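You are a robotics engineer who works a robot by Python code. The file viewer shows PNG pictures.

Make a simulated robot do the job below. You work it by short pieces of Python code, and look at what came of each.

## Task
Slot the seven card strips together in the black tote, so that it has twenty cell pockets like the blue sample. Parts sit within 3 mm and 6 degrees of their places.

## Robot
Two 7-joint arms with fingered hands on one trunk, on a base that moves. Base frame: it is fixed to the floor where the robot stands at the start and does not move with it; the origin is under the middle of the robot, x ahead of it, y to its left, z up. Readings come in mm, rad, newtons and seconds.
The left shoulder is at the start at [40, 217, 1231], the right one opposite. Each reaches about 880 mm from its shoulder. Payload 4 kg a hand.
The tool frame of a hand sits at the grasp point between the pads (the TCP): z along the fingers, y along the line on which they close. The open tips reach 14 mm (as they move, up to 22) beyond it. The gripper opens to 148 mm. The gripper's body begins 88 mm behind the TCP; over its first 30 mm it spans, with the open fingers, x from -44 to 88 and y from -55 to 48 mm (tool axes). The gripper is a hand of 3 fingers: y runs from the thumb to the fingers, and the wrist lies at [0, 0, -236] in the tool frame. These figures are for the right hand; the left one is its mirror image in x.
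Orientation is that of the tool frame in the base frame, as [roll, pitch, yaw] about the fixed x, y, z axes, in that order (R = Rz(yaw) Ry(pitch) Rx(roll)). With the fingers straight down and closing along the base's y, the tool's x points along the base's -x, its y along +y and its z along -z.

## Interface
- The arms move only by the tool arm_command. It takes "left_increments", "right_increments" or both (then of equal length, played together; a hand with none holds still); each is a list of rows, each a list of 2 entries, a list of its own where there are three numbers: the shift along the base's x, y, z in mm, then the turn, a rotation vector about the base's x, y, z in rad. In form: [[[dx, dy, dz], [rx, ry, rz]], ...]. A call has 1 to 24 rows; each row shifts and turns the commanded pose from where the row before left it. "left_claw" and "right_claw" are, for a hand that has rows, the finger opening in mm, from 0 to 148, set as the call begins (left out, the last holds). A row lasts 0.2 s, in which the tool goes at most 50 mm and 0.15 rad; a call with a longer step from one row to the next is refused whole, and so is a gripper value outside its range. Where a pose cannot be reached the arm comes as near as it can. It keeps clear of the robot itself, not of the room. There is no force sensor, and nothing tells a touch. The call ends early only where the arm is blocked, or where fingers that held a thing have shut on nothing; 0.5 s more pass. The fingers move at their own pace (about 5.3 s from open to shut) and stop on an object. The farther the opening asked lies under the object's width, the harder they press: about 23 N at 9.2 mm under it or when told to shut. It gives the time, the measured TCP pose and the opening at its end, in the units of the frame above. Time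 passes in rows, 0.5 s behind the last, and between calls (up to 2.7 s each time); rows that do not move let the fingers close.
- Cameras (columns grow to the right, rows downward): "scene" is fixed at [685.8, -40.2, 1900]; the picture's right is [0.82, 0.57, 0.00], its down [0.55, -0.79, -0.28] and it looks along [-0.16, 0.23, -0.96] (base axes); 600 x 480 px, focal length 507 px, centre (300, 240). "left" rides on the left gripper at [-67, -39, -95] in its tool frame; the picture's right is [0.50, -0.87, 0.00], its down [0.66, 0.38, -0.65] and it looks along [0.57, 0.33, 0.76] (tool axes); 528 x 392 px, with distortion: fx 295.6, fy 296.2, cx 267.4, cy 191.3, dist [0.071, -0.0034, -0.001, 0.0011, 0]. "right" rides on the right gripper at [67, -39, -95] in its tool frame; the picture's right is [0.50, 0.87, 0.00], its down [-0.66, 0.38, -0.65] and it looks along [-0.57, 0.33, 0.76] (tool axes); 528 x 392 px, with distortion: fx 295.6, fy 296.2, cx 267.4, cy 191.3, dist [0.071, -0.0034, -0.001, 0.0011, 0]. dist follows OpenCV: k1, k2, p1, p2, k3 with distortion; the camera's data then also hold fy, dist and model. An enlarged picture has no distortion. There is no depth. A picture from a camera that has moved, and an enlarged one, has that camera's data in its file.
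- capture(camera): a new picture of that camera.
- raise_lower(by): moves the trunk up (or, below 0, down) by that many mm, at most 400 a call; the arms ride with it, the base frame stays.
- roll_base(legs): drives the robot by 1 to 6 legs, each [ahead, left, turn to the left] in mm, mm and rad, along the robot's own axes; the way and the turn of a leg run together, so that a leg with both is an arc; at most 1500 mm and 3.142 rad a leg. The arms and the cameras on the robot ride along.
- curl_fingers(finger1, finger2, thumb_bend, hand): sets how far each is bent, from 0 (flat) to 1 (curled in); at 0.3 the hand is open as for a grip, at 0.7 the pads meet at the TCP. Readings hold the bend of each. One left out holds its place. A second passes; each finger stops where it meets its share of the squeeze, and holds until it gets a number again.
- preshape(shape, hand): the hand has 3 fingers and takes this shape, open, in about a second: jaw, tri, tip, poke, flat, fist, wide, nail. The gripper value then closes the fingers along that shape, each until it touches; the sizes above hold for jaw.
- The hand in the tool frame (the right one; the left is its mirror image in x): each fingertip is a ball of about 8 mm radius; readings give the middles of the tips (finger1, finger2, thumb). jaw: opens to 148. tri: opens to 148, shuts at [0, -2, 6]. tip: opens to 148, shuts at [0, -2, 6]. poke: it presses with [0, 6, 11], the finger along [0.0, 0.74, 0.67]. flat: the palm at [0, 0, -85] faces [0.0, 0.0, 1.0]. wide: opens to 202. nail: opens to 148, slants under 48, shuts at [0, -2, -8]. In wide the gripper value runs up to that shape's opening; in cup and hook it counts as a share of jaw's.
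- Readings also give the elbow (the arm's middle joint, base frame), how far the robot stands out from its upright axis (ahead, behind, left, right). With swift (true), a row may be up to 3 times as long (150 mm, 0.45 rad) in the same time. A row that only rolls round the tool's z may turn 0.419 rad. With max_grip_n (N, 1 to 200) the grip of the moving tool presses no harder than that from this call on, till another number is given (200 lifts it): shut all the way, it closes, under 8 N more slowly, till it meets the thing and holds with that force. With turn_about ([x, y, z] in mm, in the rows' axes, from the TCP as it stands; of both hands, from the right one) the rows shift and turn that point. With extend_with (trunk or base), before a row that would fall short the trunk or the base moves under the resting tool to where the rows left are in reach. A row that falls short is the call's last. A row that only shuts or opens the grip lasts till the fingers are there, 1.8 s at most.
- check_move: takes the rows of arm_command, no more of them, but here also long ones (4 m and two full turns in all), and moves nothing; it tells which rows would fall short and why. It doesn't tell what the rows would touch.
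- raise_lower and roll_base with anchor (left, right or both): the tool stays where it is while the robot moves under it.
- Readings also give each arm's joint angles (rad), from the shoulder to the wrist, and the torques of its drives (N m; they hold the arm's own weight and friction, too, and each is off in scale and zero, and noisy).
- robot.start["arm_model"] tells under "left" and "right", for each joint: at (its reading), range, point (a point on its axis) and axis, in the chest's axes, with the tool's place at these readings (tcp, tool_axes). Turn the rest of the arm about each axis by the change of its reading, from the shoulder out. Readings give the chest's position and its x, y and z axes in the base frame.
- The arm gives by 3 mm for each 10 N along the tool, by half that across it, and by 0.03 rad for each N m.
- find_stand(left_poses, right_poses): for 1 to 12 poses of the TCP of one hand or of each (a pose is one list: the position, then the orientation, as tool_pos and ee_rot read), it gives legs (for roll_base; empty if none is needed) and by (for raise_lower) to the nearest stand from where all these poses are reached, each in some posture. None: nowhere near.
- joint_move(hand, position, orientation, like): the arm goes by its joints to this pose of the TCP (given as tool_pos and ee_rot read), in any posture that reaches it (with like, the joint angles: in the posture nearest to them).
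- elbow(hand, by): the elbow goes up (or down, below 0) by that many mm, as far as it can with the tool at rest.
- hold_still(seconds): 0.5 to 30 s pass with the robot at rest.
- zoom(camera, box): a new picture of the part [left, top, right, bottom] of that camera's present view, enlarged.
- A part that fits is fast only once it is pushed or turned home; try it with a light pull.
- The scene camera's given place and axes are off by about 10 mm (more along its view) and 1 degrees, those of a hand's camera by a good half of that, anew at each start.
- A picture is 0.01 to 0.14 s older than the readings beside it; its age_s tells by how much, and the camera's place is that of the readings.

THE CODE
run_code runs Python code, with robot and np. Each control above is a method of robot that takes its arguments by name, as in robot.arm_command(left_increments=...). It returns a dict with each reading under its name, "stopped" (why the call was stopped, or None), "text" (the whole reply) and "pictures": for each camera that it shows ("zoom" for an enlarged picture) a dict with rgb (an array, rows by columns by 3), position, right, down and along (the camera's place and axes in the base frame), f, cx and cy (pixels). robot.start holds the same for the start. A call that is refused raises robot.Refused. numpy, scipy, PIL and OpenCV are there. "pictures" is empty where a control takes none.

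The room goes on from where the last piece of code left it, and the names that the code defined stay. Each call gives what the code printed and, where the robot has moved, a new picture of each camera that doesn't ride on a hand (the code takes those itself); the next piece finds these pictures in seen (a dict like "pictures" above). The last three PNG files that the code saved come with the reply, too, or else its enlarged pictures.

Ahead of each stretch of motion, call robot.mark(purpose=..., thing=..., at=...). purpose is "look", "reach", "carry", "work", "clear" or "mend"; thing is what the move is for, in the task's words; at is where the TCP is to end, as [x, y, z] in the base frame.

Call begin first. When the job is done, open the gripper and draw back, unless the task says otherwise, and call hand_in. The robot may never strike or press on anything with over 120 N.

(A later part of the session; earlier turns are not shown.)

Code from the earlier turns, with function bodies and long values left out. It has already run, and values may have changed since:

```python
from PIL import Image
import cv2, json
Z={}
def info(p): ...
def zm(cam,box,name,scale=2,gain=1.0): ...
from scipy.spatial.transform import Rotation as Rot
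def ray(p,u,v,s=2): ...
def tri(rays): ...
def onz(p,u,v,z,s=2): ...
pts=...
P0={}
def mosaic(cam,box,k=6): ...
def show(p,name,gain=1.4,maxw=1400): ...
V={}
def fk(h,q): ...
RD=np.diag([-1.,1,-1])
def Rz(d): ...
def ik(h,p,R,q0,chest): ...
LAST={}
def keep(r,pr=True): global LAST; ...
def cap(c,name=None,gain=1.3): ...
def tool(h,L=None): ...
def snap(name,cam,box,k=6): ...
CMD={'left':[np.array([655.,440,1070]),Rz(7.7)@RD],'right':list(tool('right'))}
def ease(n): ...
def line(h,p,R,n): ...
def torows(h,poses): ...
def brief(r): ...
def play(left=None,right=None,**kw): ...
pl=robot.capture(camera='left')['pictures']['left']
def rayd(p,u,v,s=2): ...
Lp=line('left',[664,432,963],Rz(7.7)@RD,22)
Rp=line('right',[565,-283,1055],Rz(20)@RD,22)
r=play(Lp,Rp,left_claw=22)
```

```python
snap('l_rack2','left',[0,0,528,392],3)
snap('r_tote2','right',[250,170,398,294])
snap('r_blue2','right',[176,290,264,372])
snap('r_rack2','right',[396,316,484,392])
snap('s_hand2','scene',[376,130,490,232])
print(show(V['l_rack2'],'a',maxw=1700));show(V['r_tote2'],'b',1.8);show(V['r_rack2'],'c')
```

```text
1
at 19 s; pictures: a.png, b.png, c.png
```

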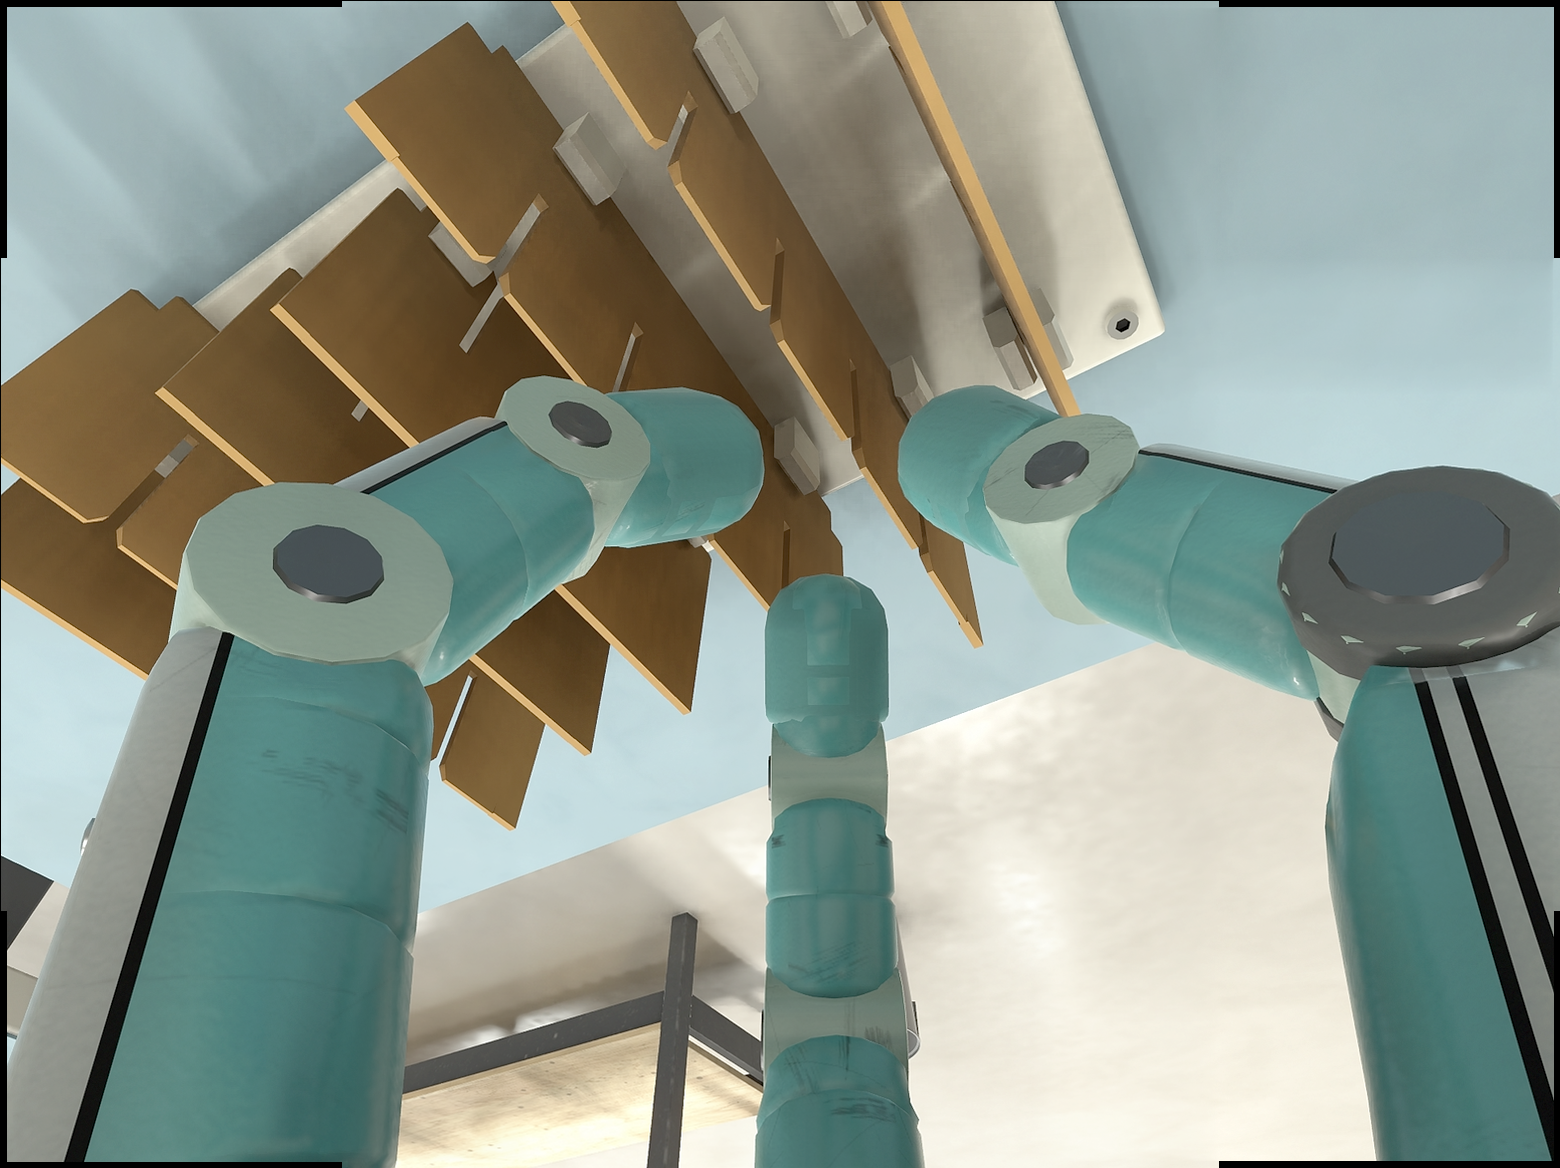

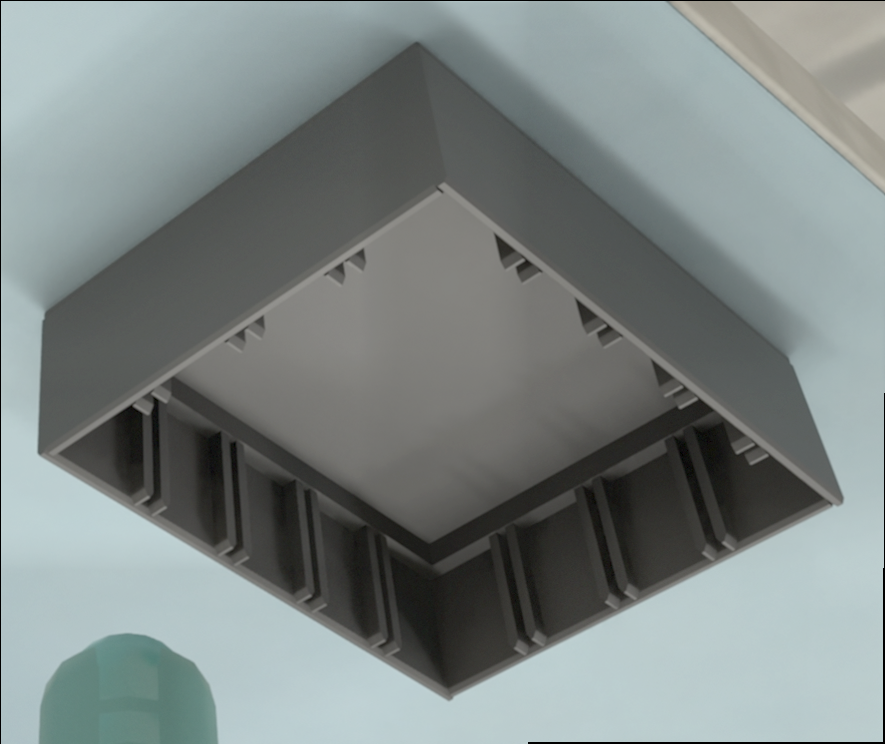

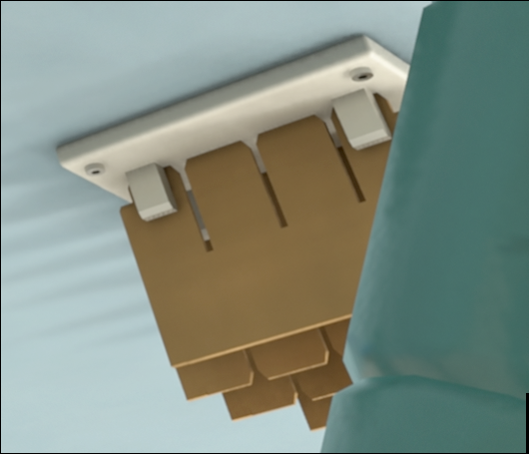

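```python
lib=r'''
import numpy as np, cv2
from scipy.spatial.transform import Rotation as Rot
from scipy.ndimage import map_coordinates, gaussian_filter
def RV(v): return cv2.Rodrigues(np.radians(np.array(v,float)))[0]
def camR(p):
    R=np.array([p['right'],p['down'],p['along']],float).T
    U,_,Vt=np.linalg.svd(R); return U@Vt
def proj(p,cam,X):
    o,R=cam; Y=(X-o)@R
    return np.stack([p['cx']+p['f']*Y[...,0]/Y[...,2],p['cy']+p['f']*Y[...,1]/Y[...,2]],-1)
def solve(P,free,blocks,iters=8,verbose=False):
    # blocks: (deps, fn(P)->res, robust scale or None)
    idx={};n=0
    for k in free: idx[k]=np.arange(n,n+len(P[k]));n+=len(P[k])
    for it in range(iters):
        H=np.eye(n)*1e-6;g=np.zeros(n);cost=0
        for b in blocks:
            deps,fn,c=b[:3]; wt=b[3] if len(b)>3 else 1.
            ds=[k for k in deps if k in idx]
            if not ds: continue
            r=fn(P);J=[];ii=[]
            if len(r)==0: continue
            for k in ds:
                for j in range(len(P[k])):
                    P[k][j]+=1e-4;J.append((fn(P)-r)/1e-4);P[k][j]-=1e-4;ii.append(idx[k][j])
            J=np.array(J).T;w=(1/(1+(r/c)**2) if c else np.ones(len(r)))*wt
            H[np.ix_(ii,ii)]+=J.T@(J*w[:,None]);g[ii]+=J.T@(w*r);cost+=np.sum(w*r*r)
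        d=-np.linalg.solve(H,g)
        for k in free: P[k]+=d[idx[k]]
        if verbose: print(it,cost,abs(d).max())
        if abs(d).max()<2e-3: break
    C=np.linalg.inv(H)
    return {k:np.sqrt(np.diag(C)[idx[k]]) for k in free}
def prior(k,m,s):
    m=np.array(m,float);s=np.array(s,float)
    return ([k],lambda P:(P[k]-m)/s,None)
'''
exec(lib)
for n in Z:
    if n in('left0','right0'): continue
    Z[n]['cam']='right' if n.startswith('r_') else 'left' if n.startswith('l_') else 'scene'
for n,p in V.items(): p['stop']='scene' if p['cam']=='scene' else p['cam'][0]+n[-1]
for n,p in Z.items():
    if 'cam' in p: p['stop']='scene' if p['cam']=='scene' else p['cam'][0]+'0'
def cam(P,p):
    if '_R' not in p: p['_R']=camR(p)
    R=p['_R'];m=P['m_'+p['cam']];e=P['e_'+p['stop']]
    return np.array(p['position'])+R@m[:3]+e[:3],RV(e[3:])@R@RV(m[3:])
def cdeps(p): return ['m_'+p['cam'],'e_'+p['stop']]
P={'m_'+c:np.zeros(6) for c in['left','right','scene']}
for s in ['scene','r0','r1','r2','l0','l1','l2']: P['e_'+s]=np.zeros(6)
obs=[(k,Z[n],u/2,v/2) for k,l in pts.items() for n,u,v in l]
clk={'l_rack1':dict(s0N=(1115,343),s1N=(985,479),s2N=(856,545),s3N=(704,561),s4N=(604,613),s5N=(523,713),s6N=(399,722),s3F=(364,99),s4F=(250,186),s5F=(60,221),screwN=(1128,189)),
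'l_rack2':dict(s1N=(979,646),s3N=(687,713),s4N=(587,753),s5N=(512,828),s2F=(350,106),s3F=(276,307),s4F=(161,389),screwN=(1123,325)),
'r_tote2':dict(tote_near_right=(441,184),tote_near_left=(843,500),tote_far_left=(449,700),tote_far_right=(39,455)),
'r_rack2':dict(screwN=(362,75),screwF=(95,169),s0F=(173,366),s1F=(189,399),s2F=(233,418),s5F=(311,429))}
for n,d in clk.items(): obs+=[(k,V[n],u,v) for k,(u,v) in d.items()]
obs+=[('s4N',Z['rackA'],271/2,376/2),('s5N',Z['rackA'],279/2,185/2),('s6N',Z['rackA'],414/2,91/2)]
B=[]
for k,p,u,v in obs:
    P.setdefault('p_'+k,P0.get(k,np.array([590.,550,928])).copy())
    B.append((cdeps(p)+['p_'+k],lambda P,k=k,p=p,u=u,v=v:(proj(p,cam(P,p),P['p_'+k])-[u,v])/1.0,2))
# fingertip silhouettes
def tipblock(p,h,rd,i,uv):
    tp,tR=tool(h,rd);c=np.array(rd[h+'_fingertips'][i]);R=camR(p)
    oc=tR.T@(np.array(p['position'])-tp);Rc=tR.T@R
    uv=np.array(uv,float);d=np.c_[(uv[:,0]-p['cx'])/p['f'],(uv[:,1]-p['cy'])/p['f'],np.ones(len(uv))];d/=np.linalg.norm(d,axis=1)[:,None]
    def fn(P):
        m=P['m_'+h];o=oc+Rc@m[:3];D=d@(Rc@RV(m[3:])).T
        return (np.linalg.norm(np.cross(c-o,D),axis=1)-P['rt'][0])/1.0
    return (['m_'+h,'rt'],fn,None)
P['rt']=np.array([8.3]);P['m_left'][:3]=[-4,0,6]
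zm('right',[0,0,528,392],'r_all',gain=1.5)
TB=[tipblock(V['l_rack2'],'left',LAST,0,[(764,465),(745,412),(752,505)]),tipblock(V['l_rack2'],'left',LAST,2,[(899,465),(915,420),(908,502)]),tipblock(V['l_rack2'],'left',LAST,1,[(826,574),(795,582),(858,583)])]
TB+=[tipblock(Z['l_all'],'left',robot.start,i,np.array(u)/2) for i,u in [(0,[(163,150),(130,95),(80,79)]),(2,[(966,145),(995,92),(1040,71)]),(1,[(555,553)])]]
def campri(): return [prior('m_left',0,[5]*3+[.6]*3),prior('m_right',0,[5]*3+[.6]*3),prior('m_scene',0,[10,10,20,1,1,1]),prior('rt',8.2,.4)]+[prior(k,0,[1e-3]*6 if k=='e_scene' else [.5]*3+[.12]*3) for k in P if k.startswith('e_')]
for use in [[],TB]:
    sd=solve(P,list(P),B+use+campri(),20)
    for k in P:
        if not k.startswith('p_') or use: print(k,P[k],sd[k])
print([b[1](P) for b in TB])
print(np.array([np.linalg.norm(b[1](P)) for b in B]))
tp,tR=tool('left');print(tR.T@(V['l_rack2']['position']-tp),tR.T@camR(V['l_rack2']))
```

```text
m_left [-3.19  0.04 -0.13  0.33 -0.26  0.42] [3.07 3.18 3.84 0.29 0.32 0.26]
m_right [-3.57 -2.71 -2.22 -0.   -0.06  0.1 ] [3.6  3.71 3.75 0.27 0.26 0.26]
m_scene [-3.63  2.89 -2.04 -0.39  0.1   0.04] [5.02 4.64 4.73 0.25 0.3  0.26]
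e_scene [-0. -0. -0. -0. -0. -0.] [0. 0. 0. 0. 0. 0.]
e_r0 [-0.1  -0.02 -0.04 -0.04 -0.02  0.03] [0.49 0.49 0.48 0.1  0.1  0.09]
e_r1 [0. 0. 0. 0. 0. 0.] [0.5  0.5  0.5  0.12 0.12 0.12]
e_r2 [ 0.09  0.01  0.04  0.03  0.03 -0.04] [0.49 0.49 0.48 0.09 0.11 0.09]
e_l0 [0. 0. 0. 0. 0. 0.] [0.5  0.5  0.5  0.12 0.12 0.12]
e_l1 [ 0.25 -0.18 -0.16 -0.04 -0.03 -0.01] [0.45 0.44 0.43 0.1  0.1  0.1 ]
e_l2 [-0.23  0.2   0.16  0.03  0.02 -0.01] [0.45 0.44 0.44 0.1  0.11 0.1 ]
rt [8.2] [0.4]
m_left [-4.1   0.24  5.21  0.41 -0.23  0.44] [0.71 0.73 1.03 0.26 0.28 0.21]
m_right [-1.71 -5.14 -1.48  0.13 -0.04  0.03] [2.68 3.13 2.61 0.24 0.23 0.21]
m_scene [-3.05  0.78 -0.14 -0.42 -0.03  0.  ] [4.88 4.23 3.72 0.23 0.26 0.2 ]
e_scene [-0. -0. -0. -0. -0.  0.] [0. 0. 0. 0. 0. 0.]
e_r0 [-0.18 -0.02 -0.05 -0.04 -0.01  0.04] [0.48 0.48 0.48 0.1  0.1  0.09]
e_r1 [0. 0. 0. 0. 0. 0.] [0.5  0.5  0.5  0.12 0.12 0.12]
e_r2 [ 0.14  0.03  0.03  0.03  0.03 -0.04] [0.48 0.48 0.48 0.09 0.1  0.09]
e_l0 [0. 0. 0. 0. 0. 0.] [0.5  0.5  0.5  0.12 0.12 0.12]
e_l1 [ 0.23 -0.14 -0.07 -0.03 -0.02 -0.  ] [0.44 0.44 0.43 0.1  0.1  0.1 ]
e_l2 [-0.19  0.14  0.09  0.02  0.02 -0.02] [0.44 0.44 0.43 0.1  0.11 0.1 ]
p_tote_near_left [597.94  19.75 894.38] [1.67 1.82 1.91]
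p_tote_near_right [ 613.47 -124.9   894.79] [2.06 2.26 2.41]
p_tote_far_left [714.1   31.66 894.54] [1.57 1.74 1.91]
p_tote_far_right [ 729.15 -113.08  893.97] [2.   2.19 2.36]
p_screwN [620.04 373.44 859.83] [1.06 0.91 1.49]
p_screwF [720.96 387.84 859.01] [1.01 0.99 1.59]
p_s0N [613.12 391.08 919.7 ] [1.   0.78 1.39]
p_s0F [722.97 406.01 919.65] [0.92 0.89 1.45]
p_s1N [594.7  424.21 920.09] [1.06 0.78 1.36]
p_s1F [731.82 443.15 919.36] [0.93 0.93 1.49]
p_s2N [590.39 455.84 920.35] [1.1  0.84 1.43]
p_s2F [727.58 475.27 918.91] [0.9  0.83 1.52]
p_s3N [600.03 489.59 920.18] [1.11 0.86 1.41]
p_s3F [709.26 505.26 918.85] [0.95 0.88 1.5 ]
p_s4F [705.51 533.5  918.6 ] [1.02 0.98 1.52]
p_s5F [714.45 570.93 918.44] [1.1  1.26 1.78]
p_s6F [696.61 596.61 918.83] [1.18 1.4  1.83]
p_blueNL [906.65 143.27 895.01] [1.55 1.6  1.96]
p_blueNLb [906.7  143.15 850.61] [1.63 1.65 2.07]
p_blueNR [910.88  -2.54 894.03] [1.91 1.99 2.24]
p_blueNRb [909.56  -2.11 851.17] [1.96 2.03 2.32]
p_blueFR [1026.76    0.37  894.08] [2.24 2.19 2.48]
p_bs0N [910.44 112.38 914.8 ] [1.59 1.66 1.98]
p_bs0F [1020.76  114.87  914.84] [1.91 1.89 2.24]
p_bs3N [912.29  28.58 915.36] [1.81 1.89 2.15]
p_bs3F [1023.09   31.12  914.3 ] [2.11 2.09 2.38]
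p_bl0L [936.78 140.15 914.93] [1.6  1.65 1.99]
p_bl0R [940.36   1.57 915.4 ] [1.94 2.01 2.26]
p_s4N [595.98 517.84 919.44] [1.16 0.96 1.51]
p_s5N [577.36 551.16 919.4 ] [1.25 1.1  1.6 ]
p_s6N [587.23 581.7  919.09] [1.31 1.33 1.86]
rt [7.98] [0.27]
[array([-0.6 ,  0.7 , -0.52]), array([-0.49, -0.16, -0.02]), array([-0.93, -0.34, -0.78]), array([0.47, 0.37, 0.28]), array([-0.01,  0.31,  0.69]), array([-0.33])]
[ 0.23  1.61  1.63  0.58  1.1   0.63  0.32  0.84  1.02  0.82  0.71  0.31  0.78  0.51  0.4   0.46  0.43  0.52  0.36  0.54  0.8   0.39  0.47  0.21  0.64  0.77
  0.45  0.54  0.69  0.5   0.51  0.49  0.05  0.08  0.44  0.61  0.62  0.92  0.12  0.15  0.03  0.04  0.31  0.45  0.26  0.35  0.07  0.11  0.1   0.13  0.25  0.37
  0.02  0.02  0.31  0.42  0.28  0.62  0.4   0.16  0.57  0.51  0.47  0.43  0.64  0.2   0.52  0.63  0.33  0.14  0.35  0.14  0.24  0.33  0.39  0.57  0.7   0.64
  0.25  0.09  0.56  0.28  0.23  0.32 63.56  0.66  0.39  0.67]
[-67.33 -38.43 -93.86] [[ 0.5   0.66  0.57]
 [-0.87  0.38  0.33]
 [ 0.   -0.65  0.76]]
at 19 s; pictures: r_all.png
```

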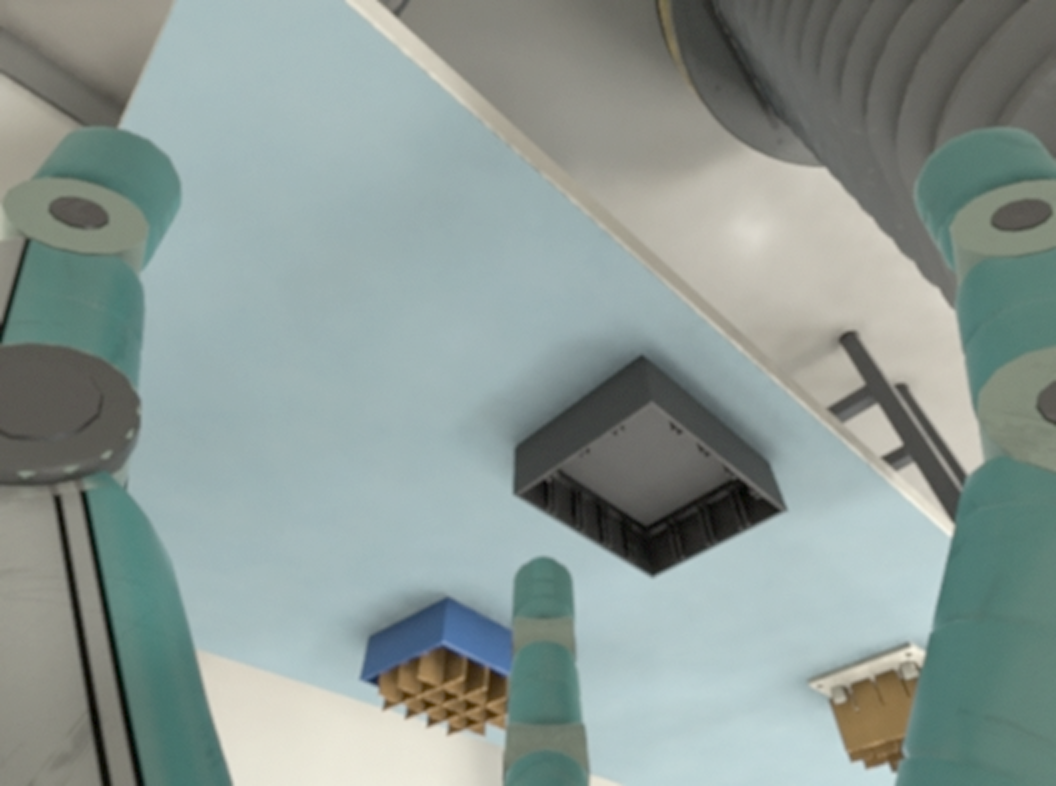

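```python
lib2=r'''
def prism(poly,c0,c1,ax):
    poly=np.array(poly,float);n=len(poly);X=np.zeros((2*n,3))
    X[:,ax[0]]=np.tile(poly[:,0],2);X[:,ax[1]]=np.tile(poly[:,1],2);X[:n,ax[2]]=c0;X[n:,ax[2]]=c1
    return X
def m_long(P):
    L,H,t,t2,ws,sd,c,ch,nw,nh,ew=P['sh_long'];pt=P['pitch'][1];a=L/2-ew
    poly=[(-a,0),(a,0),(a,H)]
    for u in np.array([1.5,.5,-.5,-1.5])*pt:
        poly+=[(u+ws/2+c,H),(u+ws/2,H-ch),(u+ws/2,H-sd),(u-ws/2,H-sd),(u-ws/2,H-ch),(u-ws/2-c,H)]
    poly+=[(-a,H)]
    out=[prism(poly,-t/2,t/2,(0,2,1))]
    for s in(1,-1): out.append(prism([(s*a,0),(s*(L/2-nw),0),(s*(L/2-nw),nh),(s*L/2,nh),(s*L/2,H),(s*a,H)],-t2/2,t2/2,(0,2,1)))
    return out
def m_short(P):
    L,H,t,ws,sd,c,ch,nw,nh=P['sh_short'];pt=P['pitch'][0]
    poly=[(-L/2,H),(-L/2,nh),(-L/2+nw,nh),(-L/2+nw,0)]
    for u in np.array([-1,0,1])*pt:
        poly+=[(u-ws/2-c,0),(u-ws/2,ch),(u-ws/2,sd),(u+ws/2,sd),(u+ws/2,ch),(u+ws/2+c,0)]
    poly+=[(L/2-nw,0),(L/2-nw,nh),(L/2,nh),(L/2,H)]
    return [prism(poly,-t/2,t/2,(0,2,1))]
def rect(a0,a1,b0,b1): return [(a0,b0),(a1,b0),(a1,b1),(a0,b1)]
def m_tote(P):
    W,L,H,t,rd,rt,g,rh,rc,lw,lh,fl=P['sh_tote'];px,py=P['pitch'];w=W/2-t;l=L/2-t
    out=[]
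    for s in(1,-1):
        out.append(prism(rect(s*w,s*W/2,-L/2,L/2),0,H,(0,1,2)))
        out.append(prism(rect(-w,w,s*l,s*L/2),0,H,(0,1,2)))
        out.append(prism(rect(s*(w-lw),s*w,-l,l),fl,lh,(0,1,2)))
        out.append(prism(rect(-w,w,s*(l-lw),s*l),fl,lh,(0,1,2)))
    def rib(u,k): return [(u+k*g/2,lh),(u+k*g/2,rh-rc),(u+k*(g/2+rt/2),rh),(u+k*(g/2+rt),rh-rc),(u+k*(g/2+rt),lh)]
    for s in(1,-1):
        for k in(1,-1):
            for u in(-px,0,px): out.append(prism(rib(u,k),s*(l-rd),s*l,(0,2,1)))
            for u in np.array([1.5,.5,-.5,-1.5])*py: out.append(prism(rib(u,k),s*(w-rd),s*w,(1,2,0)))
    return out
MOD={'long':m_long,'short':m_short,'tote':m_tote}
_mc={}
def verts(P,kind):
    key=(kind,P['sh_'+kind].tobytes(),P['pitch'].tobytes())
    if key not in _mc:
        if len(_mc)>500:_mc.clear()
        _mc[key]=np.vstack(MOD[kind](P))
    return _mc[key]
def topo(P,kind):
    E=[];F=[];o=0
    for X in MOD[kind](P):
        n=len(X)//2
        F+=[list(range(o,o+n)),list(range(o+n,o+2*n))]
        for i in range(n):
            j=(i+1)%n;E+=[(o+i,o+j),(o+n+i,o+n+j),(o+i,o+n+i)];F.append([o+i,o+j,o+n+j,o+n+i])
        o+=2*n
    X=verts(P,kind);E2=[]
    for a,b in E:
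        if kind=='long':
            A=P['sh_long'][0]/2-P['sh_long'][10]
            if abs(abs(X[a,0])-A)<1e-6 and abs(X[a,0]-X[b,0])<1e-6: continue
        if kind=='tote':
            W,L,H,t=P['sh_tote'][:4]
            if abs(abs(X[a,0])-(W/2-t))<1e-6 and abs(abs(X[a,1])-L/2)<1e-6 and abs(X[a,2]-X[b,2])>5: continue
        E2.append((a,b))
    return np.array(E2),F
def poseof(v): # x y z, lean about own x, tilt about own y, yaw (deg)
    return v[:3],RV([0,0,v[5]])@RV([v[3],v[4],0])
def world(P,o):
    kind,key=o[:2]
    t,R=o[2](P) if len(o)>2 else poseof(P[key]); return verts(P,kind)@R.T+t
def odeps(o): return ['sh_'+o[0],'pitch']+(list(o[1]) if isinstance(o[1],(list,tuple)) else [o[1]])
def visible(P,objs,o,X):
    D=X-o;dist=np.linalg.norm(D,axis=1);vis=np.ones(len(X),bool)
    for ob in objs:
        Wd=world(P,ob)
        for f in topo(P,ob[0])[1]:
            Q=Wd[f];n=np.cross(Q-Q[0],np.roll(Q,-1,0)-Q[0]).sum(0);nn=np.linalg.norm(n)
            if nn<1e-6: continue
            n/=nn;s=((Q[0]-o)@n)/(D@n+1e-12);I=o+D*s[:,None]
            c=np.nonzero(vis&(s>0)&((1-s)*dist>0.15)&(I>=Q.min(0)-1e-3).all(1)&(I<=Q.max(0)+1e-3).all(1))[0]
            if not len(c): continue
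            ax=[i for i in range(3) if i!=np.argmax(abs(n))];q=Q[:,ax];x=I[c][:,ax];ins=np.zeros(len(c),bool)
            for a,b in zip(q,np.roll(q,-1,0)):
                ins^=((a[1]>x[:,1])!=(b[1]>x[:,1]))&(x[:,0]<a[0]+(b[0]-a[0])*(x[:,1]-a[1])/(b[1]-a[1]+1e-12))
            vis[c[ins]]=False
    return vis
def samples(P,p,ob,objs,step=6,margin=0.6):
    cm=cam(P,p);Wd=world(P,ob);E,_=topo(P,ob[0]);uv=proj(p,cm,Wd);zz=(Wd-cm[0])@cm[1][:,2]
    A=[];Bb=[];S=[]
    for a,b in E:
        if min(zz[a],zz[b])<20: continue
        l3=np.linalg.norm(Wd[a]-Wd[b]);l2=np.linalg.norm(uv[a]-uv[b])
        if l2<5 or l3<1.5: continue
        m=min(max(margin/l3,2.5/l2),.5);n=max(1,int(l2*(1-2*m)/step))
        s=m+(1-2*m)*(np.arange(n)+.5)/n;A+=[a]*n;Bb+=[b]*n;S+=list(s)
    A=np.array(A,int);Bb=np.array(Bb,int);S=np.array(S)
    X=Wd[A]+(Wd[Bb]-Wd[A])*S[:,None];q=proj(p,cm,X);h,w=p['rgb'].shape[:2]
    k=(q[:,0]>12)&(q[:,0]<w-12)&(q[:,1]>12)&(q[:,1]<h-12)
    A,Bb,S,X,q=A[k],Bb[k],S[k],X[k],q[k]
    k=visible(P,objs,cm[0],X) if len(X) else np.zeros(0,bool)
    if 'mask' in p: k&=~p['mask'][q[:,1].astype(int),q[:,0].astype(int)]
    A,Bb,S,q=A[k],Bb[k],S[k],q[k]
    T=uv[Bb]-uv[A];T/=np.linalg.norm(T,axis=1)[:,None]+1e-9
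    return A,Bb,S,q,T
def find(p,q,T,rng,thr=1.6):
    if '_g' not in p: p['_g']=[gaussian_filter(255*(p['rgb'][...,c]/255.).astype(np.float32)**0.8,0.7) for c in range(3)]
    N=np.c_[-T[:,1],T[:,0]];ds=np.arange(-rng-1.5,rng+1.51,.5);ts=np.array([-2,-1,0,1,2.])
    pts_=q[:,None,None,:]+N[:,None,None,:]*ds[None,:,None,None]+T[:,None,None,:]*ts[None,None,:,None]-0.5
    pr=np.stack([map_coordinates(g,[pts_[...,1],pts_[...,0]],order=1,mode='nearest').mean(2) for g in p['_g']],-1)
    G=np.sqrt(((pr[:,2:]-pr[:,:-2])**2).mean(-1));d=ds[1:-1]
    pk=(G[:,1:-1]>=G[:,:-2])&(G[:,1:-1]>G[:,2:])&(G[:,1:-1]>thr)&(G[:,1:-1]>0.22*G.max(1)[:,None])
    sc=np.where(pk,np.sqrt(G[:,1:-1])*np.exp(-0.5*(d[1:-1]/(0.55*rng))**2),0)
    j=sc.argmax(1)+1;i=np.arange(len(q));ok=sc.max(1)>0
    a,b,c=G[i,j-1],G[i,j],G[i,j+1];off=d[j]+0.5*0.5*(a-c)/(a-2*b+c-1e-9)
    return N,off,ok
def edgeblock(P,p,ob,objs,rng,step=6,sig=1.0,wt=0.3):
    A,Bb,S,q,T=samples(P,p,ob,objs,step)
    if len(A)==0: return None
    N,off,ok=find(p,q,T,rng)
    A,Bb,S,N,tg=A[ok],Bb[ok],S[ok],N[ok],(q+N*off[:,None])[ok]
    def fn(P):
        Wd=world(P,ob);X=Wd[A]+(Wd[Bb]-Wd[A])*S[:,None]
        return ((proj(p,cam(P,p),X)-tg)*N).sum(1)/sig
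    return (cdeps(p)+odeps(ob),fn,max(0.7,rng/4)/sig,wt)
def overlay(P,p,objs,name,gain=1.5,scale=None,crop=None,only=None):
    im=(255*(p['rgb']/255.)**(1/gain)).astype(np.uint8);o=np.zeros(2)
    if crop is not None:
        crop=[max(0,int(c)) for c in crop];im=im[crop[1]:crop[3],crop[0]:crop[2]];o=np.array(crop[:2])
    s=scale or min(1400/im.shape[1],1200/im.shape[0]);im=cv2.resize(im,None,fx=s,fy=s,interpolation=cv2.INTER_CUBIC)
    for i,ob in enumerate(objs if only is None else only):
        q=samples(P,p,ob,objs,step=5/s,margin=0.1)[3]
        for u in (q-o)*s-0.5: cv2.circle(im,(int(u[0]*16),int(u[1]*16)),12,[(255,0,0),(0,255,0),(0,60,255),(255,0,255)][i%4],-1,cv2.LINE_AA,4)
    if name: Image.fromarray(im).save(name+'.png')
    return im
def tealmask(p,d=8):
    hsv=cv2.cvtColor(cv2.GaussianBlur(p['rgb'],(0,0),1.5),cv2.COLOR_RGB2HSV)
    m=((hsv[...,0]>70)&(hsv[...,0]<98)&(hsv[...,1]>105)).astype(np.uint8)
    m=cv2.morphologyEx(m,cv2.MORPH_OPEN,np.ones((7,7),np.uint8))
    if 'valid' in p: m|=(~p['valid']).astype(np.uint8)
    return cv2.dilate(m,cv2.getStructuringElement(cv2.MORPH_ELLIPSE,(2*d+1,2*d+1)))>0
def addpoly(p,polys):
    m=p['mask'].astype(np.uint8)
    for q in polys: cv2.fillPoly(m,[np.array(q,np.int32)],1)
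    p['mask']=m>0
'''
exec(lib2)
P['pitch']=np.array([28.,28.])
P['sh_long']=np.array([138.5,61,2.,2.6,3.2,31,2,2,6,6,7.5])
P['sh_short']=np.array([110.5,61,2.6,3.2,31,2,2,6,6])
P['sh_tote']=np.array([117.2,145.4,44,2.5,5.5,2.5,3.2,43,2,5,7,2.5])
KIND=['short','long','long','short','short','long','short']
for i in range(7):
    a,b=P['p_s%dN'%i],P['p_s%dF'%i];c=(a+b)/2
    P['o_s%d'%i]=np.array([c[0],c[1],c[2]-61,0,0,np.degrees(np.arctan2(*(b-a)[1::-1]))])
c=np.mean([P[k] for k in P if k.startswith('p_tote')],0)
P['o_tote']=np.array([c[0],c[1],c[2]-44,0,0,6.0])
RACK=[(KIND[i],'o_s%d'%i) for i in range(7)];TOTE=('tote','o_tote')
for n,p in V.items(): p['mask']=tealmask(p)
addpoly(V['l_rack2'],[[(0,1168),(135,680),(175,520),(240,478),(325,478),(490,405),(510,372),(580,372),(740,390),(770,470),(700,550),(440,690),(420,1168)],[(895,440),(950,380),(1100,405),(1559,460),(1559,1168),(1300,1168),(1300,720),(1000,600),(900,510)]])
overlay(P,V['l_rack2'],RACK,'a',crop=[0,0,1200,860]);overlay(P,V['r_tote2'],[TOTE],'b',gain=2);overlay(P,V['s_tote0'],[TOTE],'c',gain=2);
```

```text
at 19 s; pictures: a.png, b.png, c.png
```

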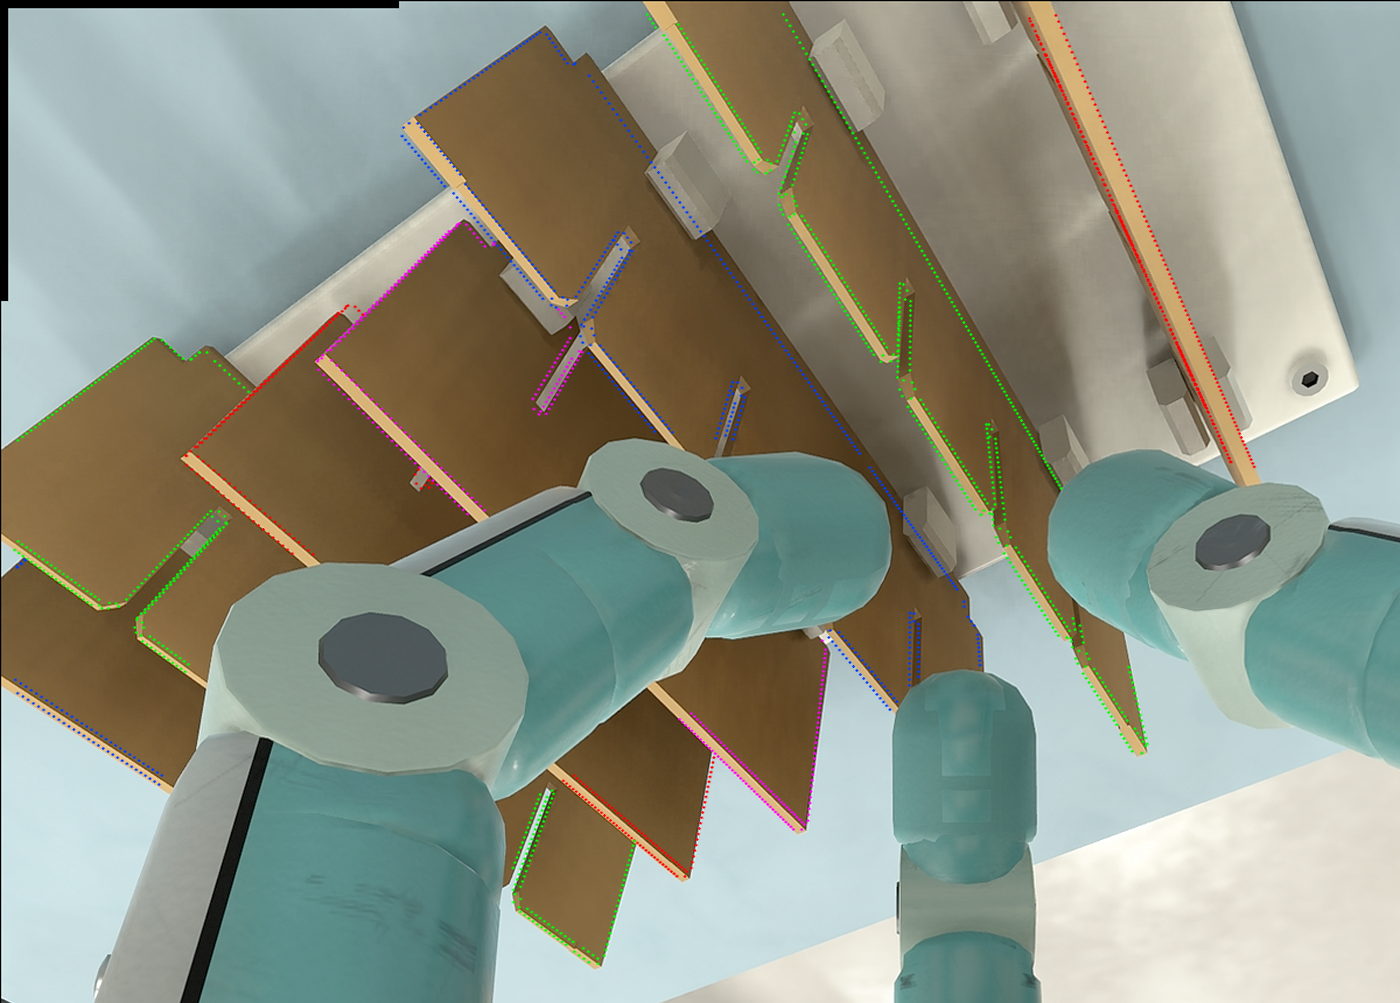

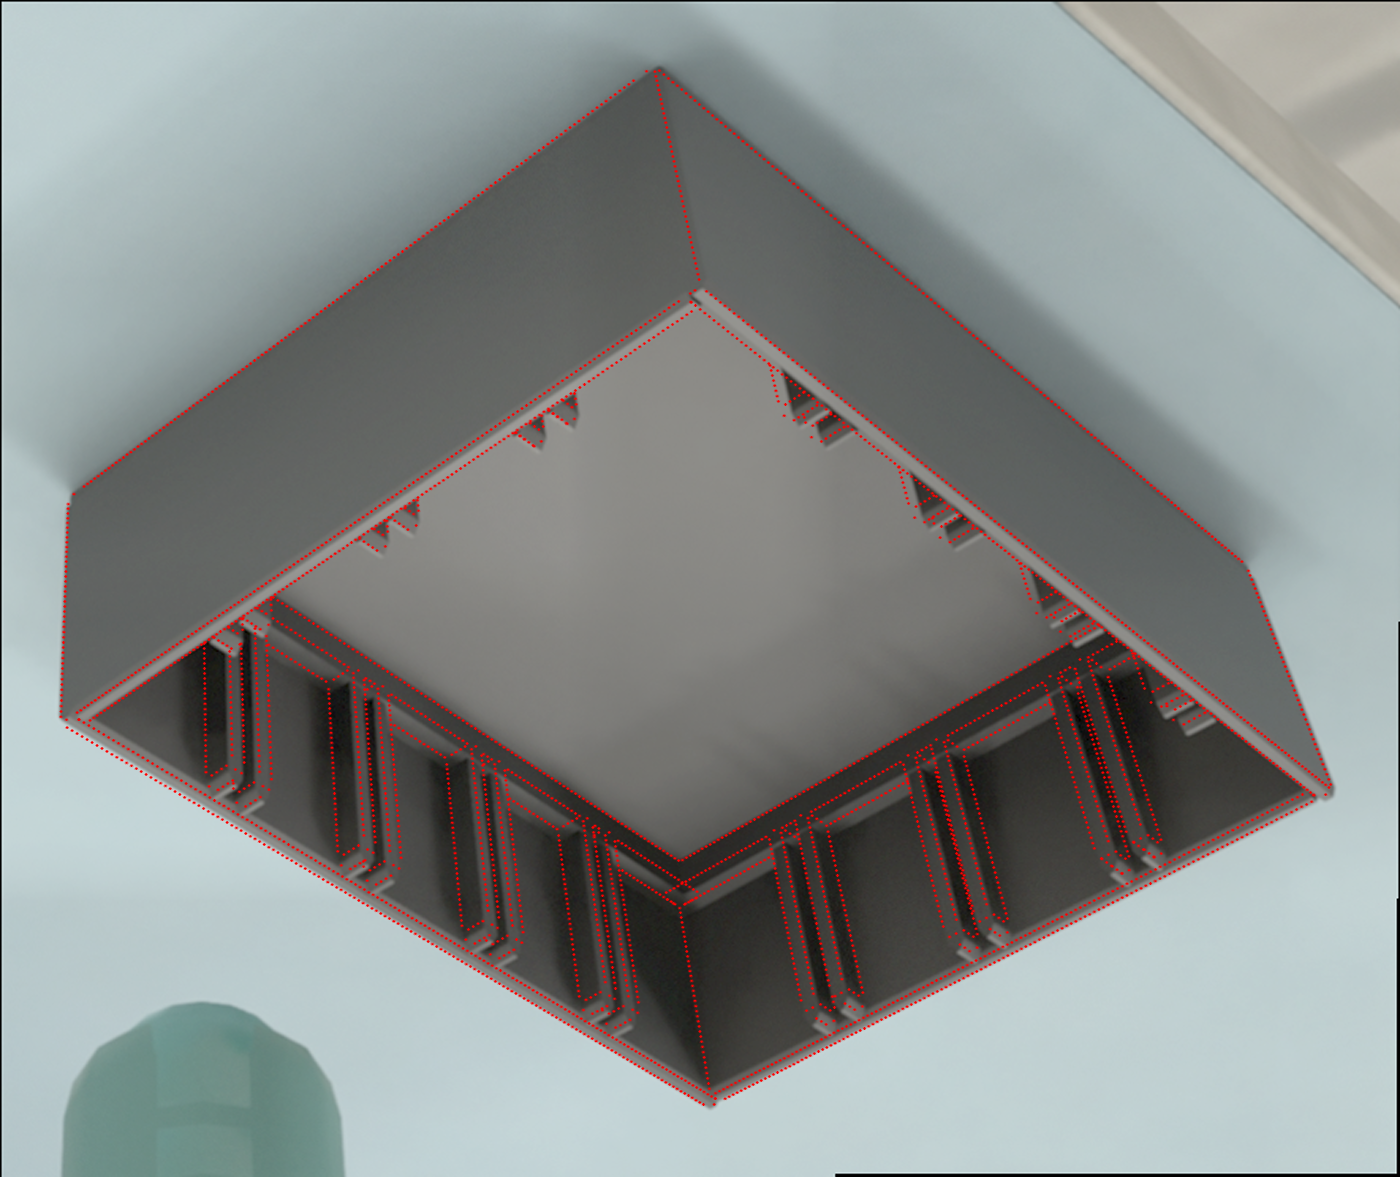

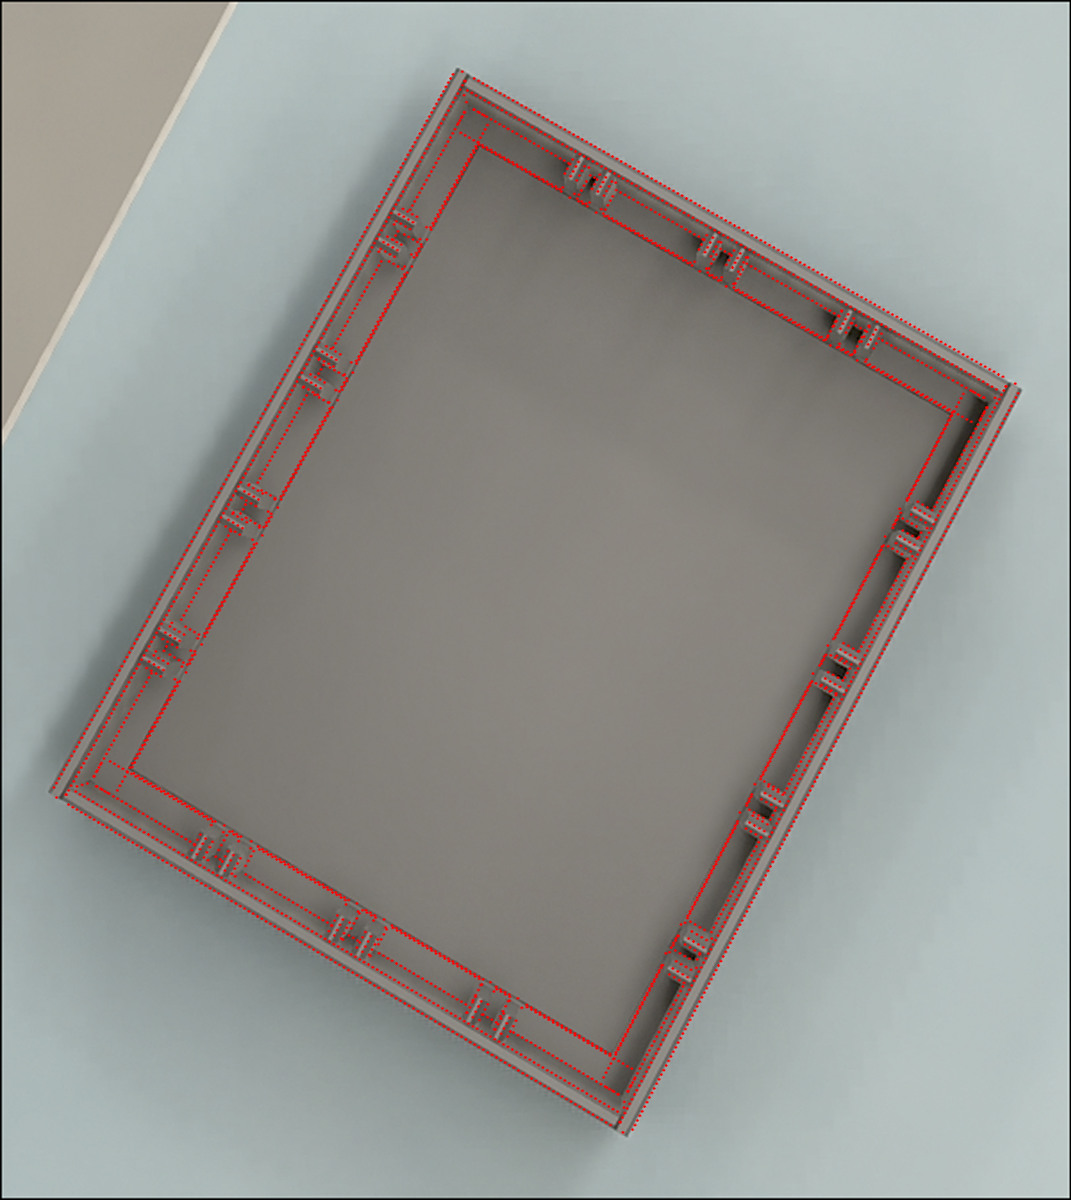

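```python
def crop(p,b,name,gain=2,w=1200,lo=None,hi=None):
    im=p['rgb'][b[1]:b[3],b[0]:b[2]].astype(float)
    im=(255*(im/255.)**(1/gain)) if lo is None else 255*((im-lo)/(hi-lo)).clip(0,1)**(1/gain)
    s=min(w/im.shape[1],w/im.shape[0]);Image.fromarray(cv2.resize(im.astype(np.uint8),None,fx=s,fy=s,interpolation=cv2.INTER_CUBIC)).save(name+'.png')
crop(V['r_tote2'],[310,160,570,320],'a',1.2,lo=0,hi=110);crop(V['r_tote2'],[340,510,580,710],'b',1.3,lo=0,hi=110);crop(V['s_tote0'],[440,160,590,320],'c',1.2,lo=0,hi=110)
```

```text
at 19 s; pictures: a.png, b.png, c.png
```

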